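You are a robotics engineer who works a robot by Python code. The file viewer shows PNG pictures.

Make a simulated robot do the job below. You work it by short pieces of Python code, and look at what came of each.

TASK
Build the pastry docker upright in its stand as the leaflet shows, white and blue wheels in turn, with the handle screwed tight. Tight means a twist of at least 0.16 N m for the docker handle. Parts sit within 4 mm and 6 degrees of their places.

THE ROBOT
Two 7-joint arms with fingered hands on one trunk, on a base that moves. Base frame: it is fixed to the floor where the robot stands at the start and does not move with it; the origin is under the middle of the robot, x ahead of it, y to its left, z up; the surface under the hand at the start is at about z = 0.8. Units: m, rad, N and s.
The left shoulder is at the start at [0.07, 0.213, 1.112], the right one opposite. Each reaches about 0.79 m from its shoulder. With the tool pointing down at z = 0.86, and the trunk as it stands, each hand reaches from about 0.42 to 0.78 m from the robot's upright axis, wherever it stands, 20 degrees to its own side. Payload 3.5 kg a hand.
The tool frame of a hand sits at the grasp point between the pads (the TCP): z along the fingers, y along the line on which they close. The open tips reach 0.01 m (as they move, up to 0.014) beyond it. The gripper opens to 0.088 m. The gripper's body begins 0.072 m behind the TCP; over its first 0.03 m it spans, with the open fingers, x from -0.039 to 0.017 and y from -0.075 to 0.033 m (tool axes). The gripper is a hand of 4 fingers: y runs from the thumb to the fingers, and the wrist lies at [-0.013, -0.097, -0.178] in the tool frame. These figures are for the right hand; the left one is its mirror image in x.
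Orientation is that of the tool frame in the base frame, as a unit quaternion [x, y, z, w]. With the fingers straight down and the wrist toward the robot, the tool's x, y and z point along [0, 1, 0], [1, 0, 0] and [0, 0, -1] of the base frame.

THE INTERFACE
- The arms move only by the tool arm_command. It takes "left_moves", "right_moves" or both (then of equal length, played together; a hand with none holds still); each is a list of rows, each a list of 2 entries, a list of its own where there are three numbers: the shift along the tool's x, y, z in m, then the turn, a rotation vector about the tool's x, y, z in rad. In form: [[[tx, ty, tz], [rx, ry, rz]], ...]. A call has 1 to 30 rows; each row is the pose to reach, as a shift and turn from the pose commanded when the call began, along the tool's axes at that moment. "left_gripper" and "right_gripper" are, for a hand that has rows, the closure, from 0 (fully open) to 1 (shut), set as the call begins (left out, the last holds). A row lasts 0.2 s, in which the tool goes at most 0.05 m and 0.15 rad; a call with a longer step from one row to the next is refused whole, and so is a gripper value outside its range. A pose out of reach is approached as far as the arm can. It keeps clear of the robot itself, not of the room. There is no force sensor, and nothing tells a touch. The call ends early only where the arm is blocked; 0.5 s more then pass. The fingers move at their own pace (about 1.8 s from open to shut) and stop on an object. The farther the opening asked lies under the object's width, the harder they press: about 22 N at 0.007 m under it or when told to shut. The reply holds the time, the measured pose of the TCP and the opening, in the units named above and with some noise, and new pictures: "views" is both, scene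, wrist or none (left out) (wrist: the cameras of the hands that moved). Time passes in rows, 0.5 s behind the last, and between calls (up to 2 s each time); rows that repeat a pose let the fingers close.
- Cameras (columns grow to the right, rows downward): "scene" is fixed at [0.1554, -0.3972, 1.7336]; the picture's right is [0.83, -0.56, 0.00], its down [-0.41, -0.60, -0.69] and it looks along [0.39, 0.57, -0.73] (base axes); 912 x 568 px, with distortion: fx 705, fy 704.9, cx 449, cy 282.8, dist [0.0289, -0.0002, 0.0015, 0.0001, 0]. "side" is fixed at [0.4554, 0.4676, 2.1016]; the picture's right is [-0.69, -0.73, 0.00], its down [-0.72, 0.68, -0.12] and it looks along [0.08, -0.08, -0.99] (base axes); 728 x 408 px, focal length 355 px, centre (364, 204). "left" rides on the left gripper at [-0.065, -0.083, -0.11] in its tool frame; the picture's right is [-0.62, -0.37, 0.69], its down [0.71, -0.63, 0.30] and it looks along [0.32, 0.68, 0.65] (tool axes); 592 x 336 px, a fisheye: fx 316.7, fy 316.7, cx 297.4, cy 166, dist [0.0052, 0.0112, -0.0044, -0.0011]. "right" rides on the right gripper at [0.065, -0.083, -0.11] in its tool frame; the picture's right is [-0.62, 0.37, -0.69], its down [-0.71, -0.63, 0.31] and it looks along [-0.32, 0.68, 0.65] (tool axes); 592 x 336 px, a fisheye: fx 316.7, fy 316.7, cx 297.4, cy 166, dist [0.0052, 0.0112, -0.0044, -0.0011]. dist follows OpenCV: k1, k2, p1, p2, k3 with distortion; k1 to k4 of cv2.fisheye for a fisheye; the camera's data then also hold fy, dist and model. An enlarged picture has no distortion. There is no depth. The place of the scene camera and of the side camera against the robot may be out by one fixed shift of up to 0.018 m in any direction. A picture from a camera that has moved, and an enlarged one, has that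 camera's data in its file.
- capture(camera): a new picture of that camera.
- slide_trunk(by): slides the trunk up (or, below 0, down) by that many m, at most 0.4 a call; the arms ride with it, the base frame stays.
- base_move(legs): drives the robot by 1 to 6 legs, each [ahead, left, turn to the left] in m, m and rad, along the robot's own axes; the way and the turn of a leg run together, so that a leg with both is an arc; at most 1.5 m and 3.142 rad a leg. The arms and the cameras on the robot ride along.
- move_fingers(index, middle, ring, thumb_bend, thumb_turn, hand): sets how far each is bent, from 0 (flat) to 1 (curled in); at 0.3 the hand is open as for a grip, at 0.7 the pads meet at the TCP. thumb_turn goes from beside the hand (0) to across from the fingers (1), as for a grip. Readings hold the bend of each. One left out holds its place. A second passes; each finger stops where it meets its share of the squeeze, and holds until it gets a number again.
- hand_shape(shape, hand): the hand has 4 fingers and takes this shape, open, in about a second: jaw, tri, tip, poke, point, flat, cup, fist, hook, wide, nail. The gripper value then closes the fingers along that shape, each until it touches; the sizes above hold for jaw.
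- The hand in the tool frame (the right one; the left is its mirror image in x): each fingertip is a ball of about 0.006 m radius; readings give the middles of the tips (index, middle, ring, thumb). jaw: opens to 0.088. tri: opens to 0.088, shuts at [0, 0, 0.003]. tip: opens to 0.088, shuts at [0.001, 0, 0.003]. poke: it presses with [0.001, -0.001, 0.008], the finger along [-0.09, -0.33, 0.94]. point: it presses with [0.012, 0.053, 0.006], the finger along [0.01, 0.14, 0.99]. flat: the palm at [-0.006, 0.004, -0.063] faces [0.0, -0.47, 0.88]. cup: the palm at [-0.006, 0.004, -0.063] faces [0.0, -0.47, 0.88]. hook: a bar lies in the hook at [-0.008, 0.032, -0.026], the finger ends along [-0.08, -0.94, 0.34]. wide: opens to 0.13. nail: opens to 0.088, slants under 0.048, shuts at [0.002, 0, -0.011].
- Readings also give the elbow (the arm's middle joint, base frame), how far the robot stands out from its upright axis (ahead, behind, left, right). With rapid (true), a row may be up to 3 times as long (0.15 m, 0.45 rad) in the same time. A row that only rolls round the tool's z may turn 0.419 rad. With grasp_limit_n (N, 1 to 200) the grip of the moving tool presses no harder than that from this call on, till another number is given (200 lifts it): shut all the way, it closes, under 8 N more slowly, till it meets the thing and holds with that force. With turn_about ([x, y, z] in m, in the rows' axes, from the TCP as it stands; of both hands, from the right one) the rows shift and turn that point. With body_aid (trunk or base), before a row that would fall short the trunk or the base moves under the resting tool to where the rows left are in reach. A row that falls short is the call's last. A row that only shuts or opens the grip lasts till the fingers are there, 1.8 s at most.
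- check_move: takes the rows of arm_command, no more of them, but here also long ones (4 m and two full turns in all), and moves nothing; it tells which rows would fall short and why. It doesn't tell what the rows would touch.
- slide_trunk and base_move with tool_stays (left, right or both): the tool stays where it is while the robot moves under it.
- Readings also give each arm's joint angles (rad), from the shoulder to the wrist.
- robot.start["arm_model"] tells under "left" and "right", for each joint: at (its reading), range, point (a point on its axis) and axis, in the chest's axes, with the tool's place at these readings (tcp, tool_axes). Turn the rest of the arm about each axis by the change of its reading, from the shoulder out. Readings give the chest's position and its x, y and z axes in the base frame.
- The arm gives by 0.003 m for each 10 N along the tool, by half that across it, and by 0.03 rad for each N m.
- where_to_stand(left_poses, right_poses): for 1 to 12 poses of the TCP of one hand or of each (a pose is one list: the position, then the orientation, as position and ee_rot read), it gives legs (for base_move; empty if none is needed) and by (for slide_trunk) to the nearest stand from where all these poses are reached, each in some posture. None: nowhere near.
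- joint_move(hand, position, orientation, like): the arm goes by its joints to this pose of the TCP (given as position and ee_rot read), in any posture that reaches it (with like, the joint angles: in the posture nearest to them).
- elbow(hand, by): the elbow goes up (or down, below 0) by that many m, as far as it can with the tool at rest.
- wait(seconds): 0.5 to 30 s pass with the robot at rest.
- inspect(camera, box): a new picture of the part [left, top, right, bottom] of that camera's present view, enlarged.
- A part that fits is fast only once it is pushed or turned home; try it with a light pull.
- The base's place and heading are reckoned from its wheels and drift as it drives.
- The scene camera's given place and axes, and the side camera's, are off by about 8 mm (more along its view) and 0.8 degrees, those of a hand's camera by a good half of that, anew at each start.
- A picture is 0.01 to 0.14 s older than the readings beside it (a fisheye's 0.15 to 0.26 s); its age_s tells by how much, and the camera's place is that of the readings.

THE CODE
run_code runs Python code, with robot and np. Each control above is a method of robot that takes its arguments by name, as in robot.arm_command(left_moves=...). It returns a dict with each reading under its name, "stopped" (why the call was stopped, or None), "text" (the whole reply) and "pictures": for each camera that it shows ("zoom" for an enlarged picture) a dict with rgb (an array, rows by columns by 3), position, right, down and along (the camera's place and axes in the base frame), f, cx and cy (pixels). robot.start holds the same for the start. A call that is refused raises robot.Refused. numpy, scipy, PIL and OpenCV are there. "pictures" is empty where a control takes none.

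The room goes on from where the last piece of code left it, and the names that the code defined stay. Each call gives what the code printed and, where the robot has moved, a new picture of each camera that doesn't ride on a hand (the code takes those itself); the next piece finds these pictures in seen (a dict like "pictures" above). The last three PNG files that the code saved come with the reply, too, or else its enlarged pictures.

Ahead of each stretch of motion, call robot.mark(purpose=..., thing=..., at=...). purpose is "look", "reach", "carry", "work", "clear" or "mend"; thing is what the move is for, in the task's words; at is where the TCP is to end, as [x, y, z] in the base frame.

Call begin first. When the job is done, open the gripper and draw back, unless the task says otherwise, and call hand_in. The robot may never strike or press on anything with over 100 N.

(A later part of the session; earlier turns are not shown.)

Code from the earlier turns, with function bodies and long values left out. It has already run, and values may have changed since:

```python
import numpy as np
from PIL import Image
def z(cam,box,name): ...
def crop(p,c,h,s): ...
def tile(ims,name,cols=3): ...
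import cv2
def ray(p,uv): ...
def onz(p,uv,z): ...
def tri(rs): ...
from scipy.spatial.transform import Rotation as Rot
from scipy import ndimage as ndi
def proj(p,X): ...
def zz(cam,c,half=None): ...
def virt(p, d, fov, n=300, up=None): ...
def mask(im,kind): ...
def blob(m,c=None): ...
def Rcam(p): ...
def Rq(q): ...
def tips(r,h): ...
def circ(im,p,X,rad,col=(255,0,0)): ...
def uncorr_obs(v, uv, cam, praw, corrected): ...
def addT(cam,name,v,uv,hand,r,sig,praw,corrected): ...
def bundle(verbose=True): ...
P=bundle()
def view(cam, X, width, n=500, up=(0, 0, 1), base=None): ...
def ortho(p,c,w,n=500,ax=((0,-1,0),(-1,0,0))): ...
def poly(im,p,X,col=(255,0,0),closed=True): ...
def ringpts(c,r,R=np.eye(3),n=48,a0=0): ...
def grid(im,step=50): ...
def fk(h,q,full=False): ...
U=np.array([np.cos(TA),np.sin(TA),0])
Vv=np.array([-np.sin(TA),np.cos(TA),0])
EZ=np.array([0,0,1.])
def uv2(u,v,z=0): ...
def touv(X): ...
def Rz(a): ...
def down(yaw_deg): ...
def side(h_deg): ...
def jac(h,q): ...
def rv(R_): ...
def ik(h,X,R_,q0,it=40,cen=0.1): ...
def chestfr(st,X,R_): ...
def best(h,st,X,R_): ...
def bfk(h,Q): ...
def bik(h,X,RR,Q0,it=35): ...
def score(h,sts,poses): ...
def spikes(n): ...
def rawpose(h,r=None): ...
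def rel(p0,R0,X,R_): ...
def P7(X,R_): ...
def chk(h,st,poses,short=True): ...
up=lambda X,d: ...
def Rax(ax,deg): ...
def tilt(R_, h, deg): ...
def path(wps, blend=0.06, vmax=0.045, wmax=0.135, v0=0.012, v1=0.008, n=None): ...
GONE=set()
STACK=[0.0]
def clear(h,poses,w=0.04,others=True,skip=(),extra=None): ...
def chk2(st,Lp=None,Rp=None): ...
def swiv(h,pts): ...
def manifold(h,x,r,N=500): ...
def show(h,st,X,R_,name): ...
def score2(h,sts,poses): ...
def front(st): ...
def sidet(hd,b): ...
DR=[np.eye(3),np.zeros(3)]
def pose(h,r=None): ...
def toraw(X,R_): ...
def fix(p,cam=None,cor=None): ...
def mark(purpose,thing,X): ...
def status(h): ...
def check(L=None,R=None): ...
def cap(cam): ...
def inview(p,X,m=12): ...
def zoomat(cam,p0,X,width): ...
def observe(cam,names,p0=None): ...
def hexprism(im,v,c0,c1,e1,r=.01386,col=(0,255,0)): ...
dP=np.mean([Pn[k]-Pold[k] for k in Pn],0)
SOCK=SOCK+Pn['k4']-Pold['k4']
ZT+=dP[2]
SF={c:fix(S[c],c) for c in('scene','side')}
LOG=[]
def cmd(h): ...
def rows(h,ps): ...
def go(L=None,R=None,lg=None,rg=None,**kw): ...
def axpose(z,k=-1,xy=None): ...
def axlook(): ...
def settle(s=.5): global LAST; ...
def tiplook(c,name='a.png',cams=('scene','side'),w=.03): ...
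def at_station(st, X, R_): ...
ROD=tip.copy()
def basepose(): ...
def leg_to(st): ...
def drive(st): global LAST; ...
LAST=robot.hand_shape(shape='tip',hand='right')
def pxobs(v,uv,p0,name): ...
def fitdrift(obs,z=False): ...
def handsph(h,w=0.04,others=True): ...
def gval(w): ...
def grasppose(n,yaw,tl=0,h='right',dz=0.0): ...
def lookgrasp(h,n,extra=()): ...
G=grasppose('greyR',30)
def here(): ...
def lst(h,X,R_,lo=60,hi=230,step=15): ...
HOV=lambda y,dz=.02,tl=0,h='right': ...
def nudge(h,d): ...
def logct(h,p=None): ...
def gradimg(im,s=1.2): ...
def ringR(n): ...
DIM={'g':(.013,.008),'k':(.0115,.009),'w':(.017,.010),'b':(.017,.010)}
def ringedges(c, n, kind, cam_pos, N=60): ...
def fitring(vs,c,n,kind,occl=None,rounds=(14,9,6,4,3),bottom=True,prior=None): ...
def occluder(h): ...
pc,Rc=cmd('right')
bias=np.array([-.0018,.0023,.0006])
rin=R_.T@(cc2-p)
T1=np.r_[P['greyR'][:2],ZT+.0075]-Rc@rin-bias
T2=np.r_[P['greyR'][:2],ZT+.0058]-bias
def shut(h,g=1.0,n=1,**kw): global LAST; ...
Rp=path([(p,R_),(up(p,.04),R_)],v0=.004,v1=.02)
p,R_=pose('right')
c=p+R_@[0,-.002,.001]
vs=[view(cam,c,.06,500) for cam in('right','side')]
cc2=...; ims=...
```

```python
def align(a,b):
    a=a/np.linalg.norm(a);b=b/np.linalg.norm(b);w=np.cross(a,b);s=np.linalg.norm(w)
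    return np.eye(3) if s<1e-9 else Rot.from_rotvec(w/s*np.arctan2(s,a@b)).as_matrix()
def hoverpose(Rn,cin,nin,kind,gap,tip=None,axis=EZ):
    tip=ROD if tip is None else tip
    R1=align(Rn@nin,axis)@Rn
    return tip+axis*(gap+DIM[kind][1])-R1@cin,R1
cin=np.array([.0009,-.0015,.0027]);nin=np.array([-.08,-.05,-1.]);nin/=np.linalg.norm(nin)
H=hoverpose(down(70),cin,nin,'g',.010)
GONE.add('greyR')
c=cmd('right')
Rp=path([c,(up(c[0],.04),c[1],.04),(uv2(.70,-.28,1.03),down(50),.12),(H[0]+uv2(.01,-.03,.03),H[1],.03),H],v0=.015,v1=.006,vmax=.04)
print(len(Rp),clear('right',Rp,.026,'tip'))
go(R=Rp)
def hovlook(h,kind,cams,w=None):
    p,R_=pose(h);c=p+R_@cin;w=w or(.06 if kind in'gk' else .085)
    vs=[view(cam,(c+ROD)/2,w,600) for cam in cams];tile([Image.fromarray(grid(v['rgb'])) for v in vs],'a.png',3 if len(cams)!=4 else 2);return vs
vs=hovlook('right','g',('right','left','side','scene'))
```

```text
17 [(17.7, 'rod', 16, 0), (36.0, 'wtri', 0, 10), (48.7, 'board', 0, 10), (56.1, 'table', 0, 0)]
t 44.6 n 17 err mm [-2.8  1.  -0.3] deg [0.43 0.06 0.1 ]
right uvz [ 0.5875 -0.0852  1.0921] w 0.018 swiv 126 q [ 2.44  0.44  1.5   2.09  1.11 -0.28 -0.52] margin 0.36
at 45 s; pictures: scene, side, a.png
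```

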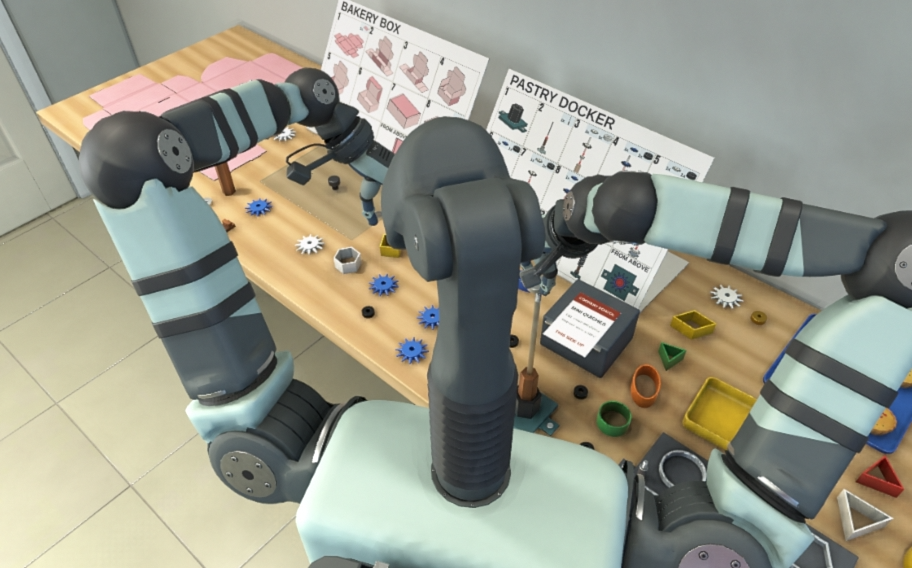

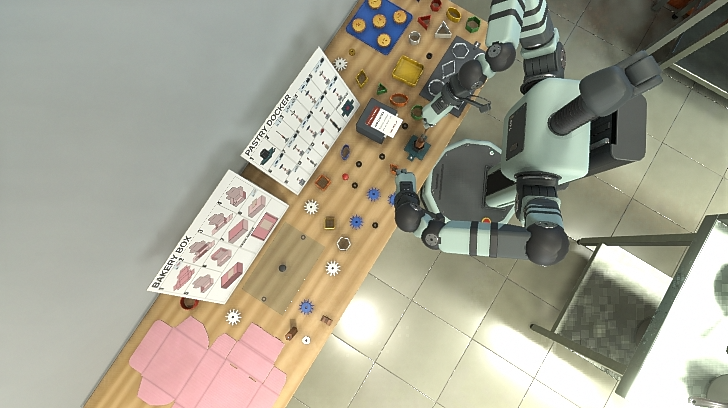

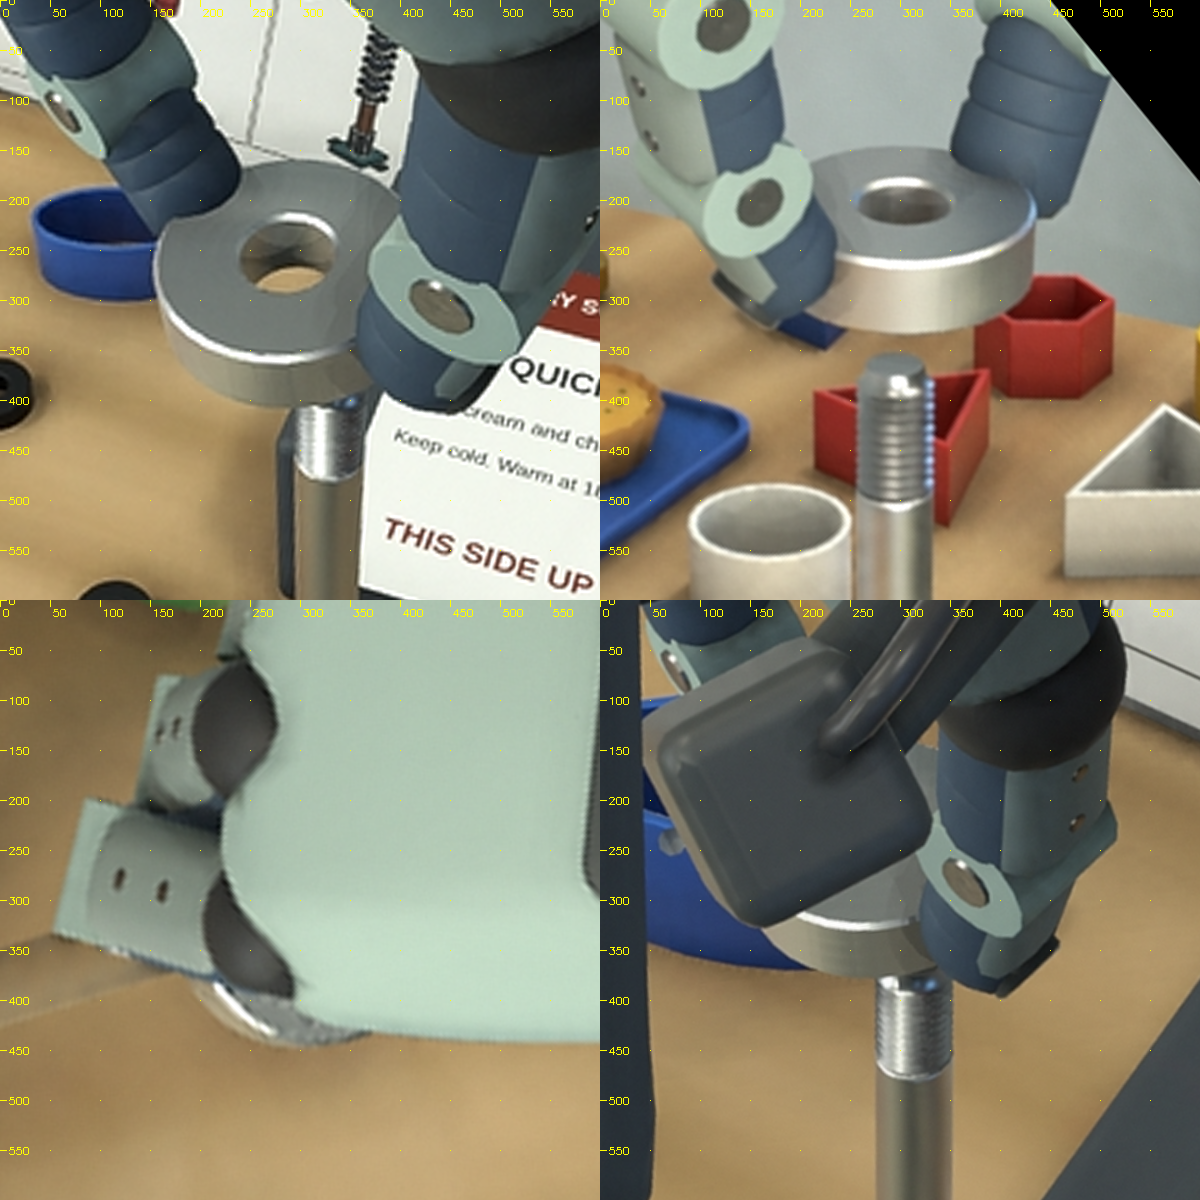

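```python
def rodfit(v,tip,d0=.003,d1=.06,rng_=.006,skip=None):
    # lateral place of the rod in view v; returns camera moved so that the rod model fits, and the score
    lat=np.cross(v['along'],EZ);lat/=np.linalg.norm(lat)
    ds=np.arange(d0,d1,.0005);xs=np.arange(-rng_-.006,rng_+.006,.0001)
    X=tip+xs[None,:,None]*lat-ds[:,None,None]*EZ
    uv=proj(v,X.reshape(-1,3)).reshape(len(ds),len(xs),2).astype(np.float32)
    im=cv2.remap(gradimg(v['rgb'],.8),uv[...,0],uv[...,1],cv2.INTER_LINEAR)
    g=np.zeros(im.shape[:2]);g[:,2:-2]=np.linalg.norm(im[:,4:]-im[:,:-4],axis=2);g=np.minimum(g,35)
    g[(uv[...,1]>v['rgb'].shape[0]-3)]=0
    best_=(-1,);idx=np.arange(len(xs))
    for sl in np.arange(-.03,.0301,.005):
        sh=np.array([np.interp(idx+sl*d/.0001,idx,g[i]) for i,d in enumerate(ds)]).mean(0)
        sc=np.sqrt(sh[:-80]*sh[80:])*(1-40*sl**2);k=sc.argmax()
        if sc[k]>best_[0]: best_=(sc[k],xs[k+40],sl)
    return best_[1],best_[2],best_[0],lat
def measure(h,kind,cams,cin,nin,tip=None,name='a.png',d0=None):
    tip=ROD if tip is None else tip
    p,R_=pose(h);c=p+R_@cin;n=R_@nin;w=.075 if kind in'gk' else .09;oc=occluder(h)
    rays_=[];ims=[];vs=[];ns=[]
    for cam in cams:
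        v=view(cam,tip+EZ*.0,w,640);el=np.arcsin(-v['along'][2]);ro=DIM[kind][0] if kind in'gk' else .024
        dd=max(.003,ro*np.tan(el)-(c[2]-DIM[kind][1]-tip[2]))
        off,sl,sc,lat=rodfit(v,tip,dd,.06)
        cc,nn,im,q=fitring([v],c,n,kind,oc,rounds=(26,18,12,8,5,3),bottom=kind in'gk',prior=lambda a,b:np.r_[(a-c)@v['along']/.00015,(b-n)/.012])
        im=im[0]
        for s in(-.004,.004): poly(im,v,np.array([tip+lat*(off+s+sl*d)-EZ*d for d in(dd,.06)]),(0,255,0),False)
        ims.append(Image.fromarray(im).resize((512,512),Image.LANCZOS));ns.append(nn)
        print(cam,'rod off %.1f slope %.3f sc %.0f'%(off*1e3,sl,sc),'ring-rod lateral %.1f'%(((cc-tip)@lat-off)*1e3),'tilt',np.degrees(touv(nn)[:2]).round(1),'q %.2f'%q)
        rays_.append((lat,(cc-tip)@lat-off,v,cc))
    tile(ims,name,3)
    A=np.array([r[0][:2] for r in rays_]);b=np.array([r[1] for r in rays_])
    dxy=np.linalg.lstsq(np.vstack([A,np.eye(2)*.02]),np.r_[b,(c-tip)[:2]*.02],rcond=None)[0]
    zs=[]
    for lat,_,v,cc in rays_:
        d=cc-v['position'];t=((tip[:2]+dxy-v['position'][:2])@d[:2])/(d[:2]@d[:2]);zs.append(v['position'][2]+t*d[2]-tip[2]-DIM[kind][1])
    nn=np.mean(ns,0);nn/=np.linalg.norm(nn)
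    print('offset uv mm',(touv(np.r_[dxy,0])[:2]*1e3).round(1),'gap',(np.array(zs)*1e3).round(1),'by arm',(touv(c-tip-EZ*DIM[kind][1])*1e3).round(1))
    return np.r_[tip[:2]+dxy,tip[2]+np.mean(zs)+DIM[kind][1]],nn
cm,nm=measure('right','g',('right','left'),cin,nin)
```

```text
right rod off 2.2 slope 0.000 sc 30 ring-rod lateral -4.3 tilt [0.2 5.8] q 0.53
left rod off 0.2 slope 0.000 sc 22 ring-rod lateral 0.6 tilt [-0.8  1. ] q 0.53
offset uv mm [-2.6  3.6] gap [ 7.9 12.4] by arm [-2.4  1.7  9.7]
at 45 s; pictures: a.png
```

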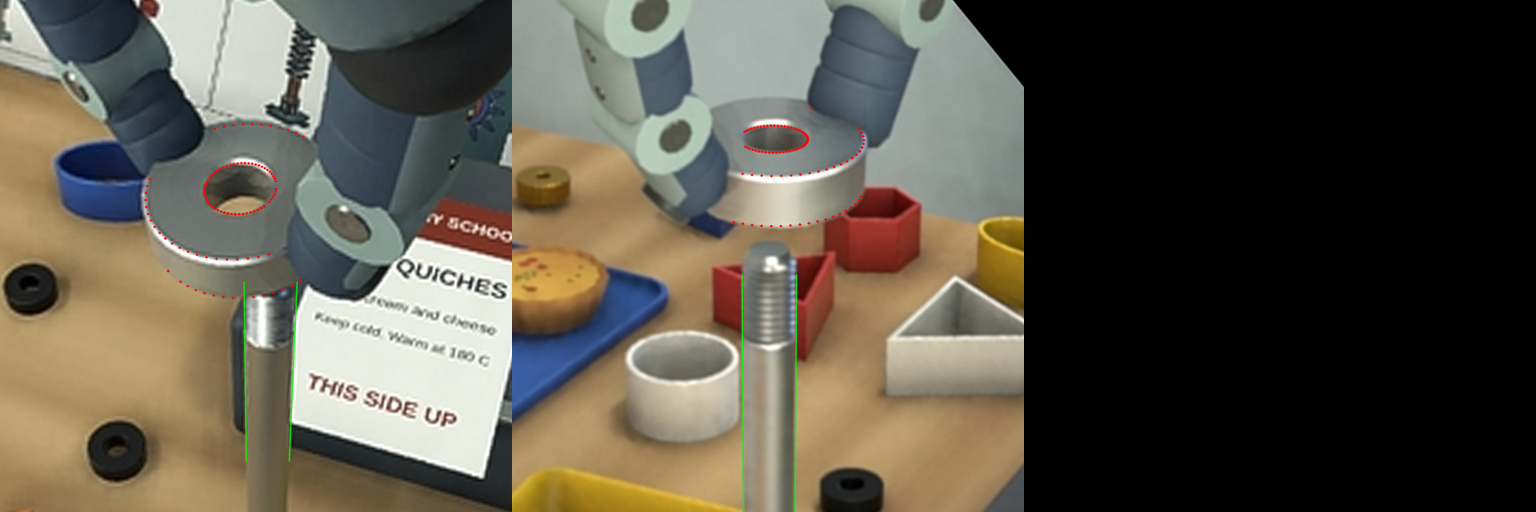

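```python
def inhand(h,cm,nm):
    p,R_=cmd(h);return R_.T@(cm-p),R_.T@nm
nm=np.array(uv2(-.031,.05,1));nm/=np.linalg.norm(nm)
ci,ni=inhand('right',cm,nm)
R0_=cmd('right')[1]
go(R=[hoverpose(R0_,ci,ni,'g',g) for g in(.007,.004)])
p,R_=pose('right');nin=ni
cm,nm=measure('right','g',('right','left'),cin,nin)
```

```text
t 45.5 n 2 err mm [-2.5  0.5 -1.4] deg [ 0.16 -0.3   0.  ]
right uvz [ 0.5904 -0.0895  1.0846] w 0.018 swiv 123 q [ 2.4   0.5   1.5   2.14  1.07 -0.24 -0.51] margin 0.37
right rod off -0.2 slope 0.000 sc 19 ring-rod lateral 1.7 tilt [0.7 5.4] q 0.53
left rod off 0.3 slope 0.000 sc 22 ring-rod lateral -0.8 tilt [11.5 -1.1] q 0.96
offset uv mm [ 1.5 -1.1] gap [0.8 2.4] by arm [ 0.3 -2.4  2.2]
at 45 s; pictures: scene, side, a.png
```

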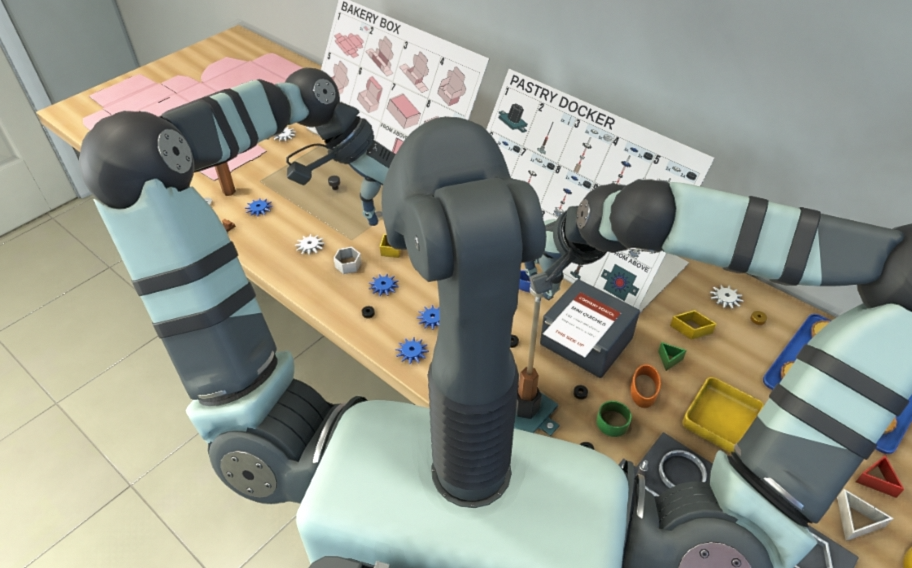

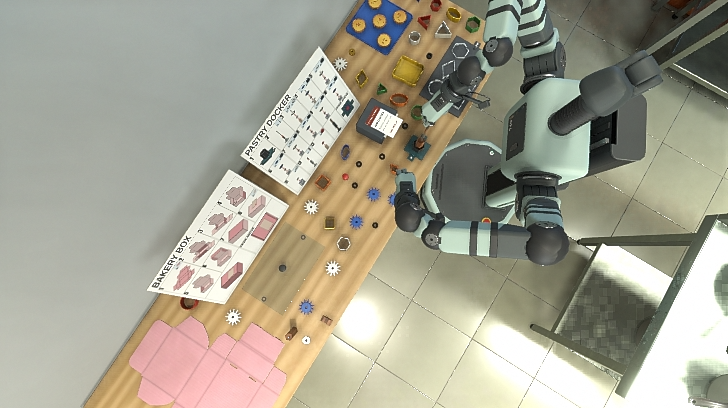

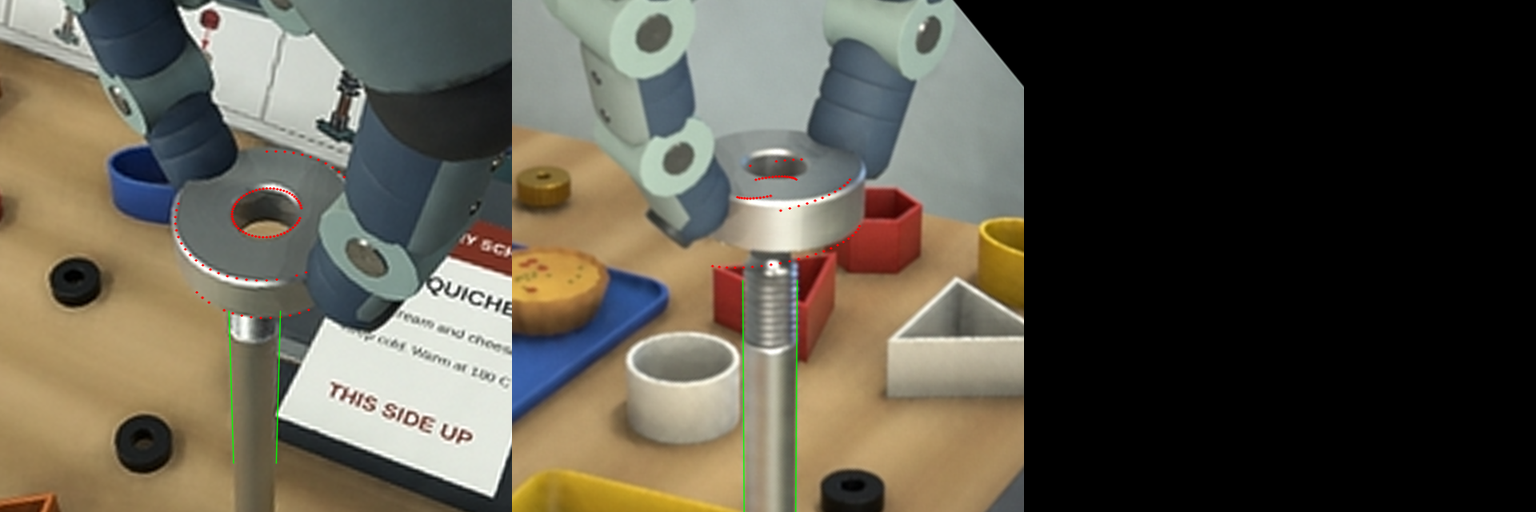

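```python
settle();print((pose('right')[0]-cmd('right')[0])*1e3)
cm,nm=measure('right','g',('right','left'),cin,nin,name='b.png')
vs=[view(cam,ROD+EZ*.004,.045,600) for cam in('right','left','scene')];tile([Image.fromarray(grid(v['rgb'])) for v in vs],'a.png',3)
```

```text
[-2.2438  0.226  -1.4129]
right rod off 0.9 slope -0.005 sc 17 ring-rod lateral 0.1 tilt [2.9 2. ] q 0.49
left rod off 0.2 slope 0.000 sc 21 ring-rod lateral 1.5 tilt [ 1.1 -0.8] q 0.72
offset uv mm [-1.3 -0.8] gap [2.4 5.4] by arm [ 0.5 -2.8  2.2]
at 46 s; pictures: scene, side, b.png, a.png
```

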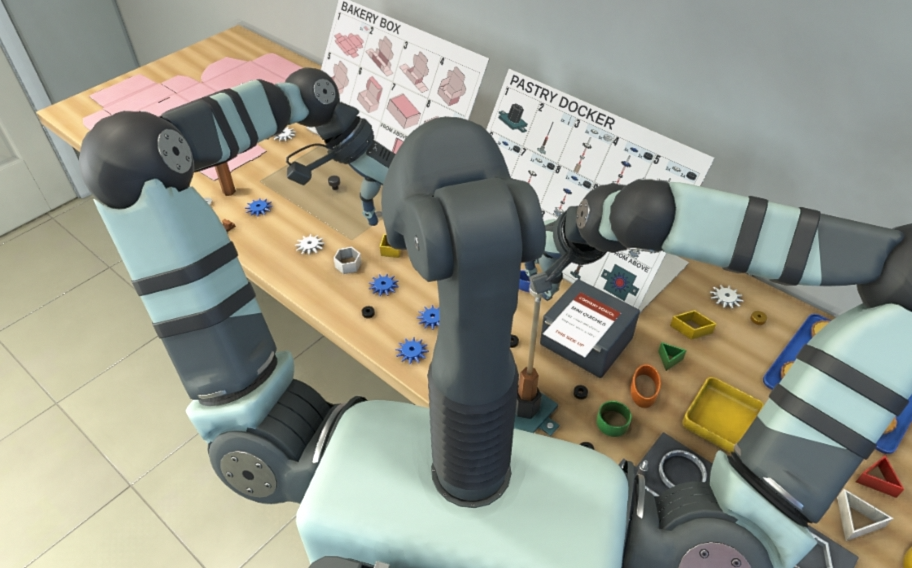

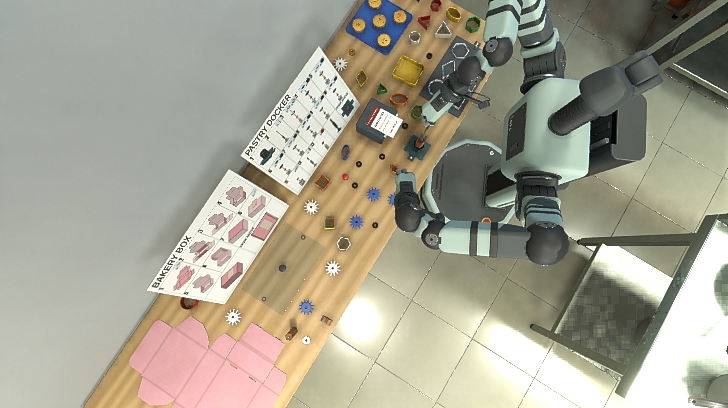

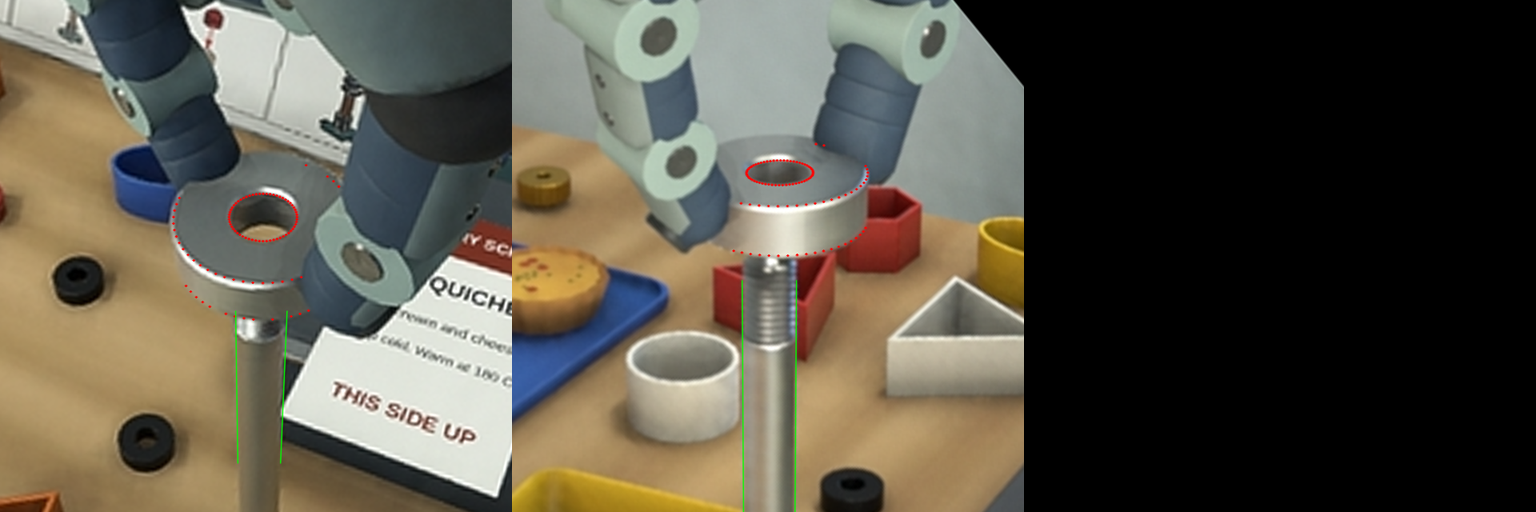

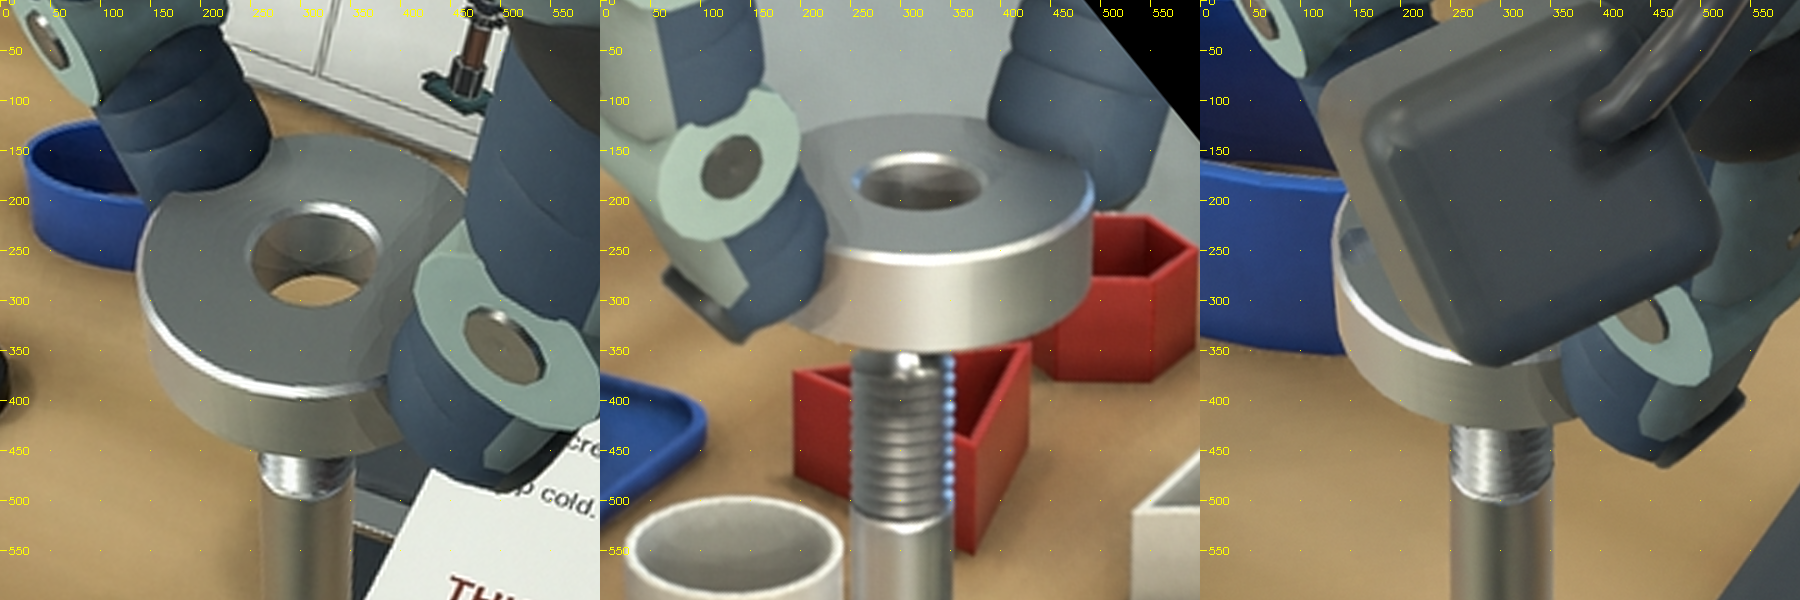

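```python
p,R_=cmd('right');d=uv2(.0012,.0006)
Rp=[(p+d-EZ*s,R_) for s in(.001,.003,.006,.010,.016,.024,.031)]
mark('carry','grey washer',Rp[-1][0]);go(R=Rp);print(LAST['right_fingertips'])
def threadlook(cams,w=.08):
    vs=[view(cam,ROD-EZ*.012,w,450) for cam in cams];tile([Image.fromarray(v['rgb']) for v in vs],'a.png',3)
threadlook(('right','left'))
```

```text
t 47.7 n 7 err mm [-1.   0.8 -1. ] deg [ 0.05 -0.18  0.23]
right uvz [ 0.5932 -0.089   1.054 ] w 0.0169 swiv 123 q [ 2.35  0.5   1.46  2.2   1.04 -0.14 -0.49] margin 0.32
[[0.0007, 0.0145, 0.004], [-0.0076, -0.0021, -0.0489], [-0.0208, -0.0044, -0.0542], [0.001, -0.017, 0.0012]]
at 48 s; pictures: scene, side, a.png
```

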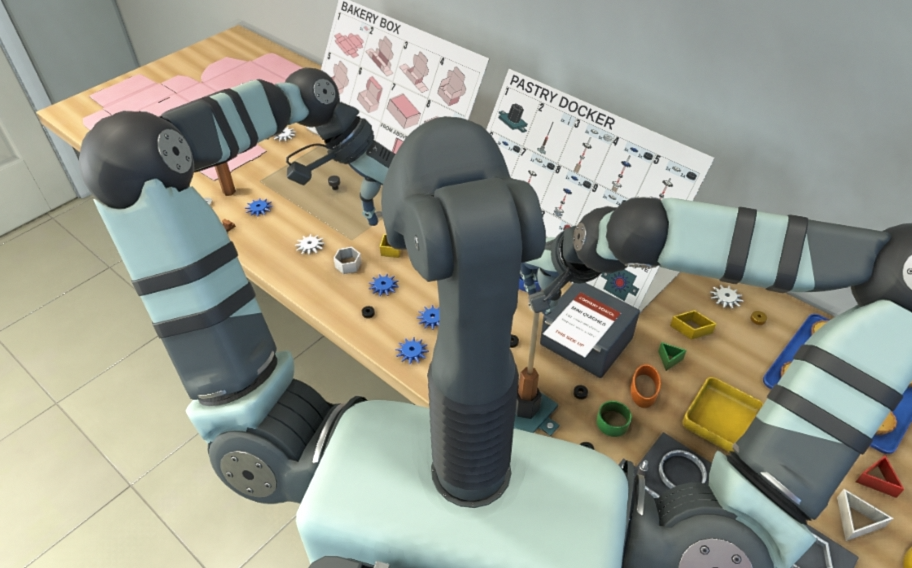

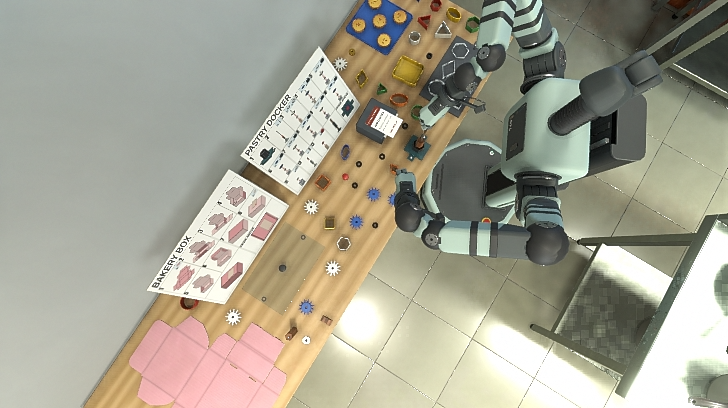

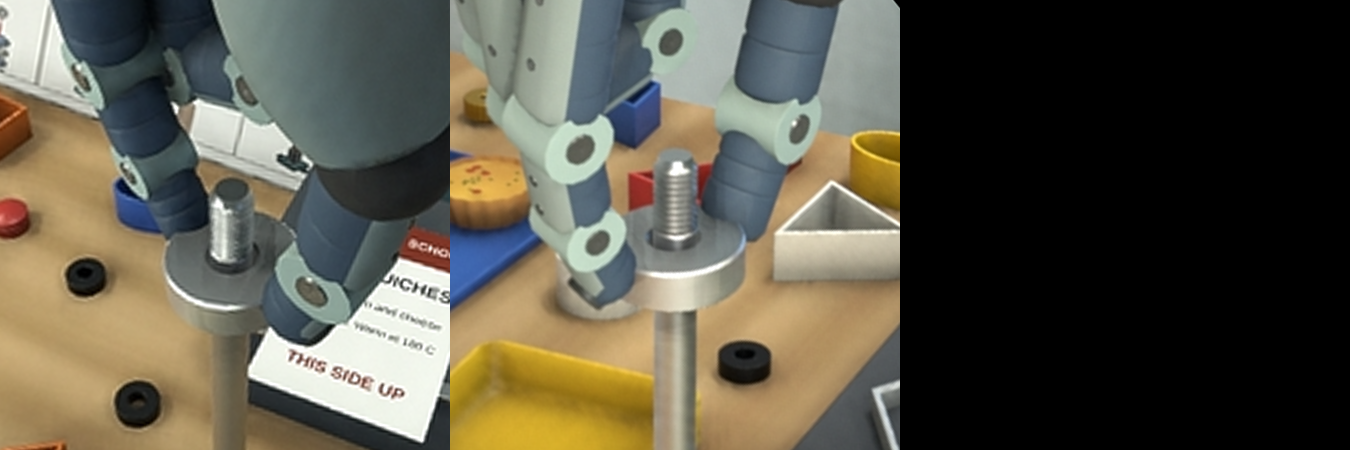

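```python
def bias(h,k=6):
    e=[l[2][0]-l[1][0] for l in LOG if l[0]==h][-k:];return DR[0]@np.median(e,0)
BR_=np.array([-.0018,.0018,-.0003])
def grasppose(n,yaw,tl=0,h='right',dz=0.0,b=np.zeros(3)):
    R_=tilt(down(yaw),h,tl);return np.r_[P[n][:2],ZT+.0045+dz]-R_[:,2]*.003-b,R_
mark('clear','grey washer',up(ROD,.03))
shut('right',gval(.068));assert LAST['right_gripper_width']>.032
STACK[0]=.008
G=grasppose('whiteD',32.3,b=BR_);c=cmd('right')
Rp=path([c,(up(c[0],.065),c[1],.03),(uv2(.78,-.22,1.09),down(45),.12),(up(G[0],.11),G[1],.07),G],v0=.015,v1=.004)
print(len(Rp),clear('right',Rp[2:],.068,'tip',skip=('table','whiteD')))
mark('reach','white wheel',G[0]);go(R=Rp);settle()
lookgrasp('right','whiteD',('side','scene'))
Image.fromarray(view('left',up(SOCK,.06),.1,400)['rgb']).save('b.png')
```

```text
t 49.5 w 0.0675 [[-0.0001, 0.0403, 0.0029], [-0.0004, -0.0413, 0.002]] None z 0.255
19 [(27.6, 'brass', 16, 12), (31.7, 'diamond', 16, 14), (57.3, 'leaf1', 9, 4), (57.4, 'rod', 0, 0)]
t 54.4 n 19 err mm [-1.6 -0.2  1.2] deg [ 0.21 -0.08  0.03]
right uvz [ 1.0149 -0.2166  0.8083] w 0.0675 swiv 142 q [ 1.57  0.41  0.96  0.6   0.52 -0.3  -1.14] margin 0.56
tips [[-0.0001, 0.0403, 0.0029], [-0.0074, -0.0036, -0.0402], [-0.0209, -0.0057, -0.0469], [-0.0004, -0.0413, 0.002]] height mm [5.9 6.5] part in tool mm [1.3 1.3 3.7]
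at 55 s; pictures: scene, side, a.png, b.png
```

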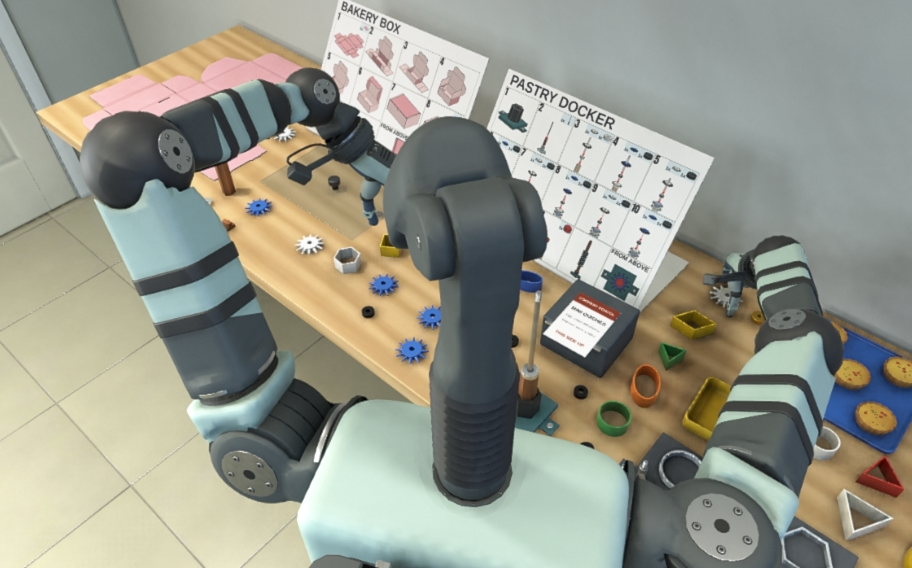

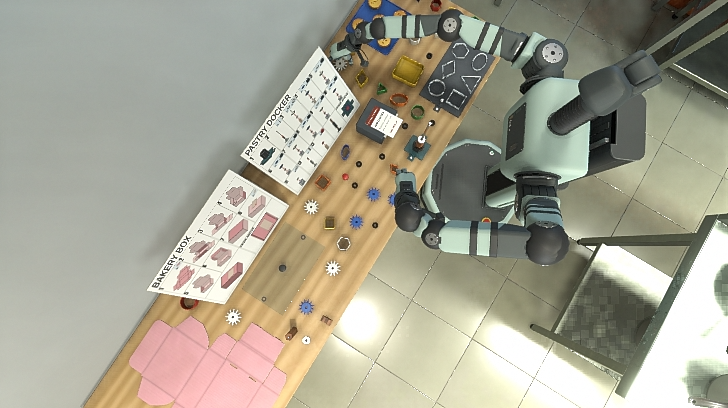

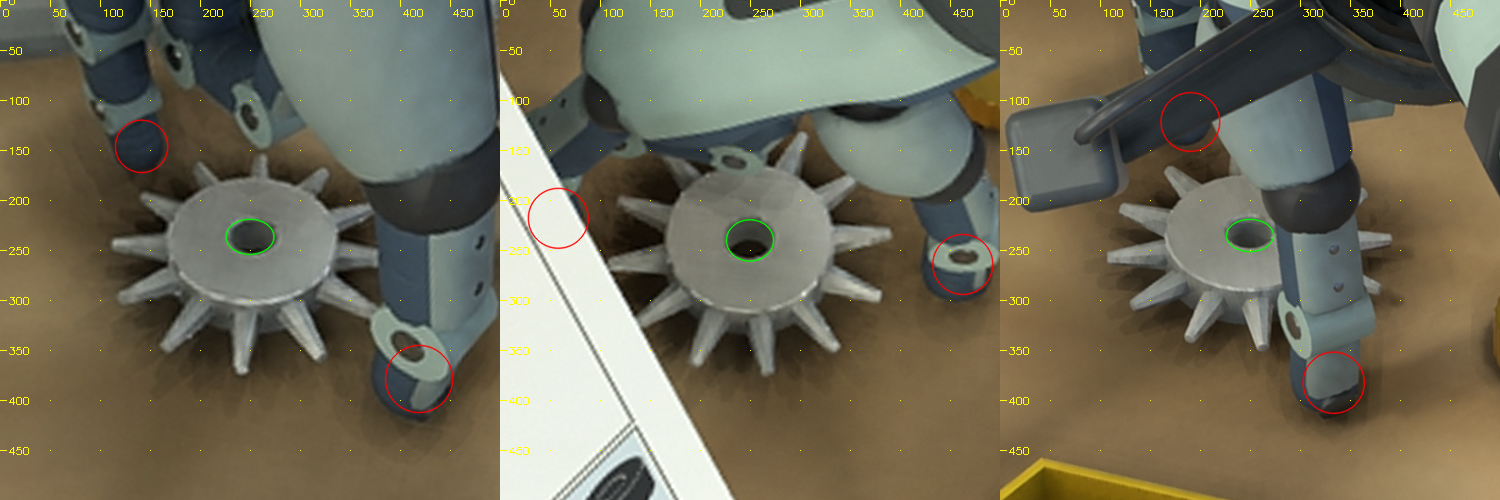

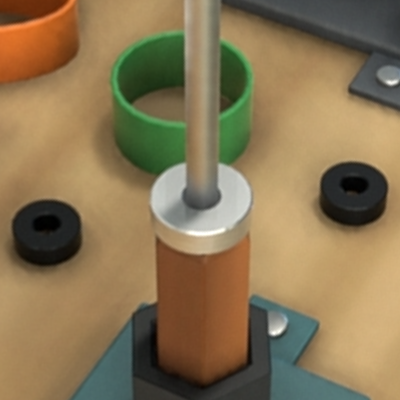

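```python
shut('right',1.0,6,grasp_limit_n=10)
im0=Image.fromarray(view('right',P['whiteD'],.09,500)['rgb'])
p,R_=cmd('right');Rp=path([(p,R_),(up(p,.04),R_)],v0=.004,v1=.02)
mark('carry','white wheel',up(ROD,.02));go(R=Rp);print(LAST['right_fingertips'])
p,R_=pose('right');c=p+R_@[0,0,-.001]
vs=[view(cam,c,.09,500) for cam in('right','side')]
for sub in([0],[0,1]):
    cc2,nn2,ims,q=fitring([vs[i] for i in sub],c,EZ,'w',occluder('right'),rounds=(18,12,9,6,4,3),bottom=False);print(sub,(R_.T@(cc2-p)*1e3).round(1),np.degrees(R_.T@nn2)[:2].round(1),q)
tile([im0]+[Image.fromarray(i) for i in ims],'a.png',3)
```

```text
t 57.4 w 0.0218 [[-0.0003, 0.0169, 0.0054], [0.0005, -0.0305, 0.003]] None z 0.0114
t 58.5 n 3 err mm [-1.6  1.6  1. ] deg [0.26 0.02 0.03]
right uvz [ 1.0153 -0.2149  0.8481] w 0.0053 swiv 140 q [ 1.67  0.44  0.95  0.68  0.59 -0.3  -1.13] margin 0.64
[[0.0031, -0.0074, -0.0013], [-0.0077, -0.0038, -0.0448], [-0.0209, -0.0054, -0.05], [-0.0002, -0.0159, 0.0007]]
[0] [  2.  -11.1  -6.7] [-28.   -6.9] 0.6845091351379597
[0, 1] [-2.1  2.6  5.9] [-7.7 12.9] 0.35542424207578505
at 59 s; pictures: scene, side, a.png
```

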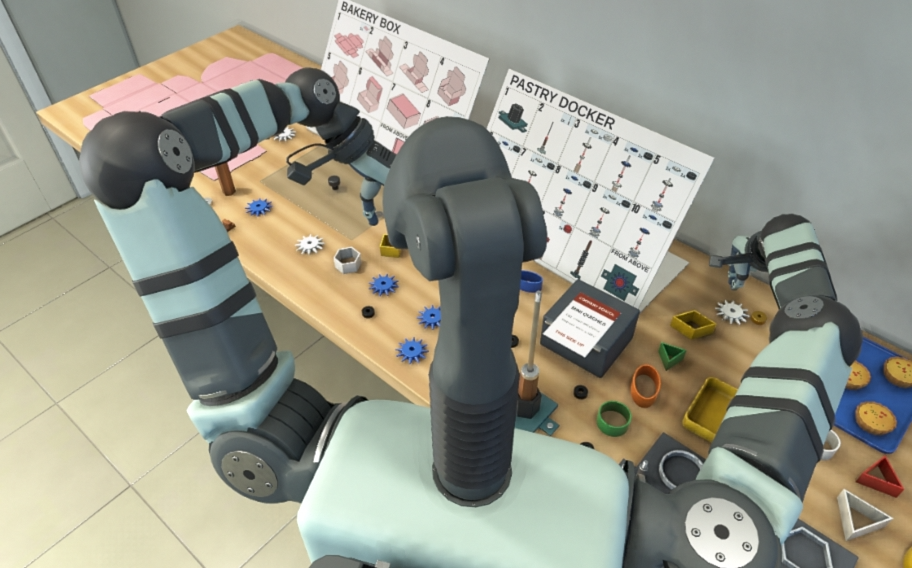

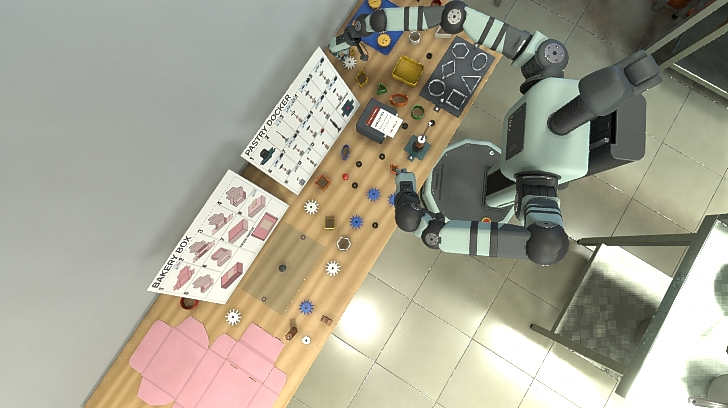

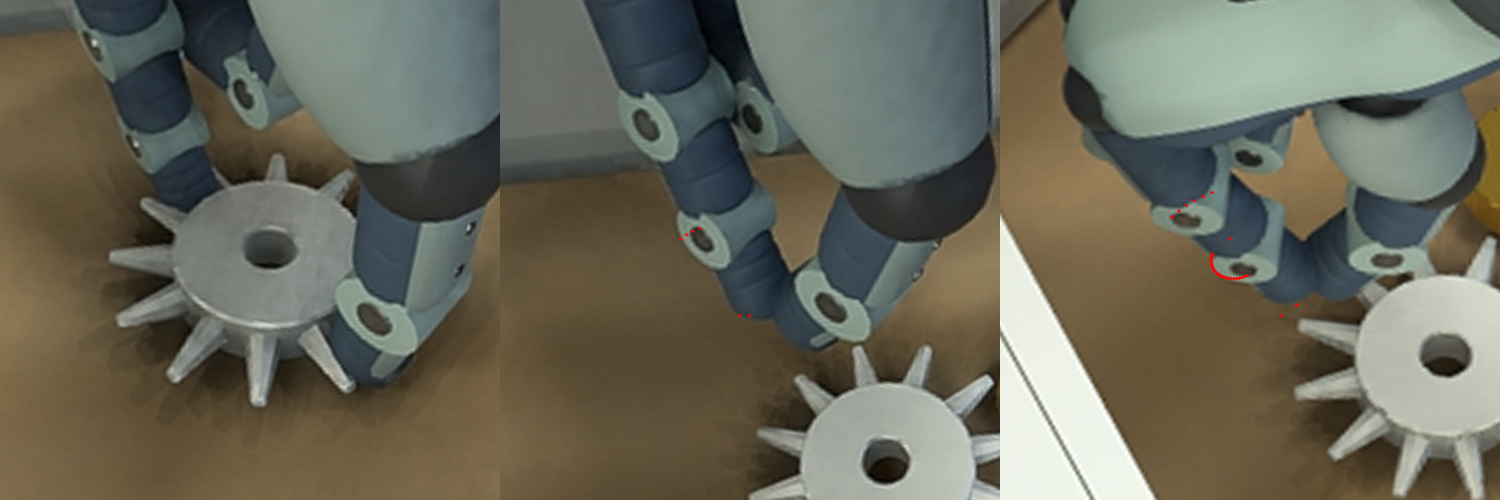

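```python
def locate(n,guess,cams,w=.11):
    rs=[];ims=[]
    for cam in cams:
        v=view(cam,guess,w,440);c,m=blob(mask(v['rgb'],n[0]));im=v['rgb'].copy();im[m^ndi.binary_erosion(m)]=[255,0,255];ims.append(Image.fromarray(grid(im)));rs.append(v)
        print(cam,c,touv(onz(v,c,ZT+.005)))
    tile(ims,'a.png',3);return rs
g=onz(SF['scene'],(732,311),ZT+.005);print(touv(g))
vs=locate('whiteD',g,('scene','side','right'))
v=view('scene',g,.25,600);im=v['rgb'].copy()
poly(im,v,ringpts(uv2(1.0057,-.2807,ZT+.01)+dP,.012));poly(im,v,np.array([uv2(a,b,ZT+.025)+dP for a,b in[(.9294,-.194),(.9267,-.2362),(.89,-.2156),(.8923,-.1737)]]));Image.fromarray(im).save('b.png')
```

```text
[ 0.9897 -0.2375  0.8043]
scene [222.6821 227.3799] [ 0.9871 -0.2388  0.8043]
side [160.2467 131.5995] [ 1.017  -0.2485  0.8043]
right [225.0991 211.0947] [ 0.9913 -0.2398  0.8043]
at 59 s; pictures: a.png, b.png
```

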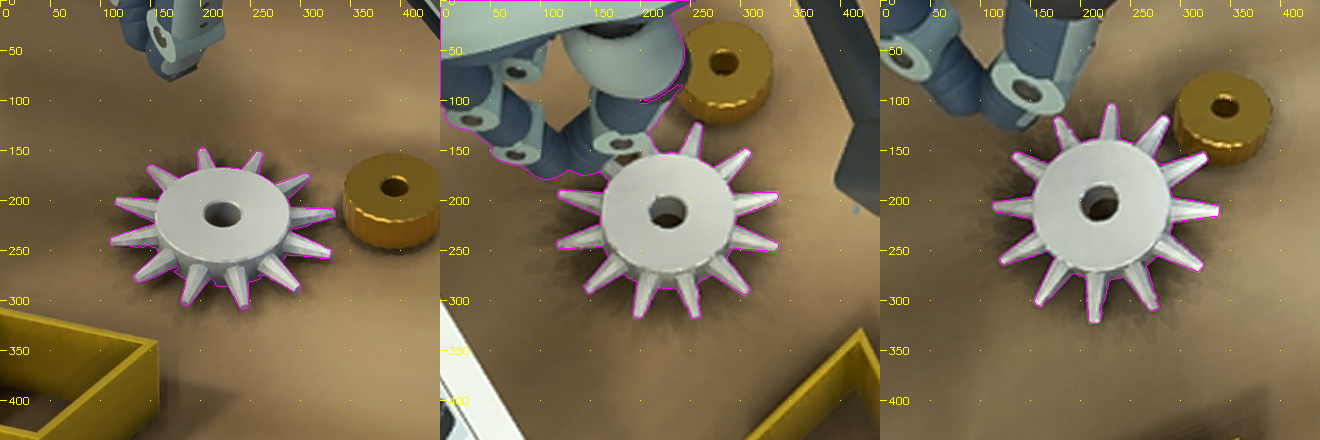

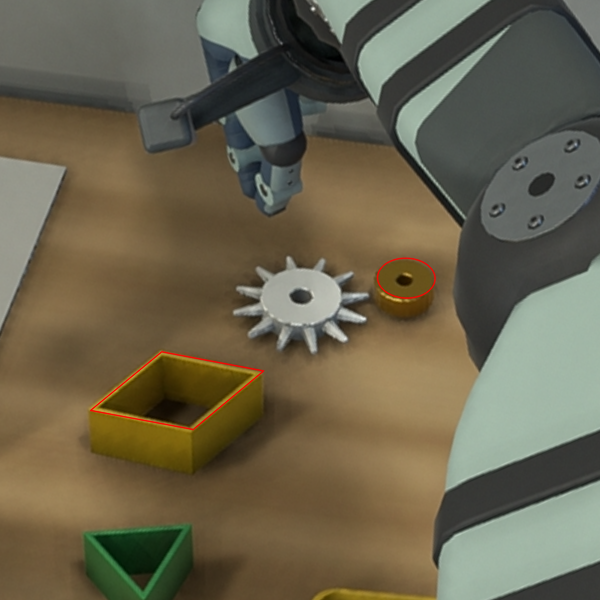

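```python
x,e=tri([ray(vs[0],(222,213)),ray(vs[1],(228,210))]);print(touv(x),x[2]-ZT,e)
P['whiteD']=np.r_[x[:2],ZT+.005]
def spikes(n,cam='side'):
    v=view(cam,P[n],.08,400);o=ortho(v,P[n],.08,400,(-Vv,-U));m=mask(o,n[0]).astype(float)
    an=np.radians(np.arange(0,360,.5));s=0
    for r in(.023,.0245,.026):
        s=s+ndi.map_coordinates(m,[199.5-r/.0002*np.cos(an),199.5-r/.0002*np.sin(an)],order=1)
    return np.degrees(np.angle((s*np.exp(12j*an)).sum())/12)%30,o
a1,o1=spikes('whiteD','scene');a2,o2=spikes('whiteD','right');print(a1,a2)
v=view('scene',P['blueD'],.065,650);im=v['rgb'].copy()
for z_,r_,col in[(0,.017,(255,0,0)),(.010,.0167,(255,0,0)),(.005,.0285,(0,255,0))]: poly(im,v,ringpts(np.r_[P['blueD'][:2],ZT+z_],r_),col)
tile([Image.fromarray(o1),Image.fromarray(o2),Image.fromarray(im)],'a.png',3)
for y in((a1+15)%30,(a1+15)%30+30): print(y,clear('right',[grasppose('whiteD',y)],.057,'tip',skip=('table','whiteD')))
```

```text
[ 0.988  -0.2387  0.8088] 0.009479040829199703 [np.float64(0.00031209058884826973), np.float64(0.0003120905888487053)]
21.599355480499895 23.01745010566129
6.599355480499895 [(9.0, 'diamond', 0, 14), (24.4, 'brass', 0, 31), (51.0, 'leaf1', 0, 24), (64.7, 'box', 0, 24)]
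36.599355480499895 [(26.1, 'brass', 0, 31), (26.4, 'diamond', 0, 14), (87.0, 'gtri', 0, 24), (93.9, 'box', 0, 24)]
at 59 s; pictures: a.png
```

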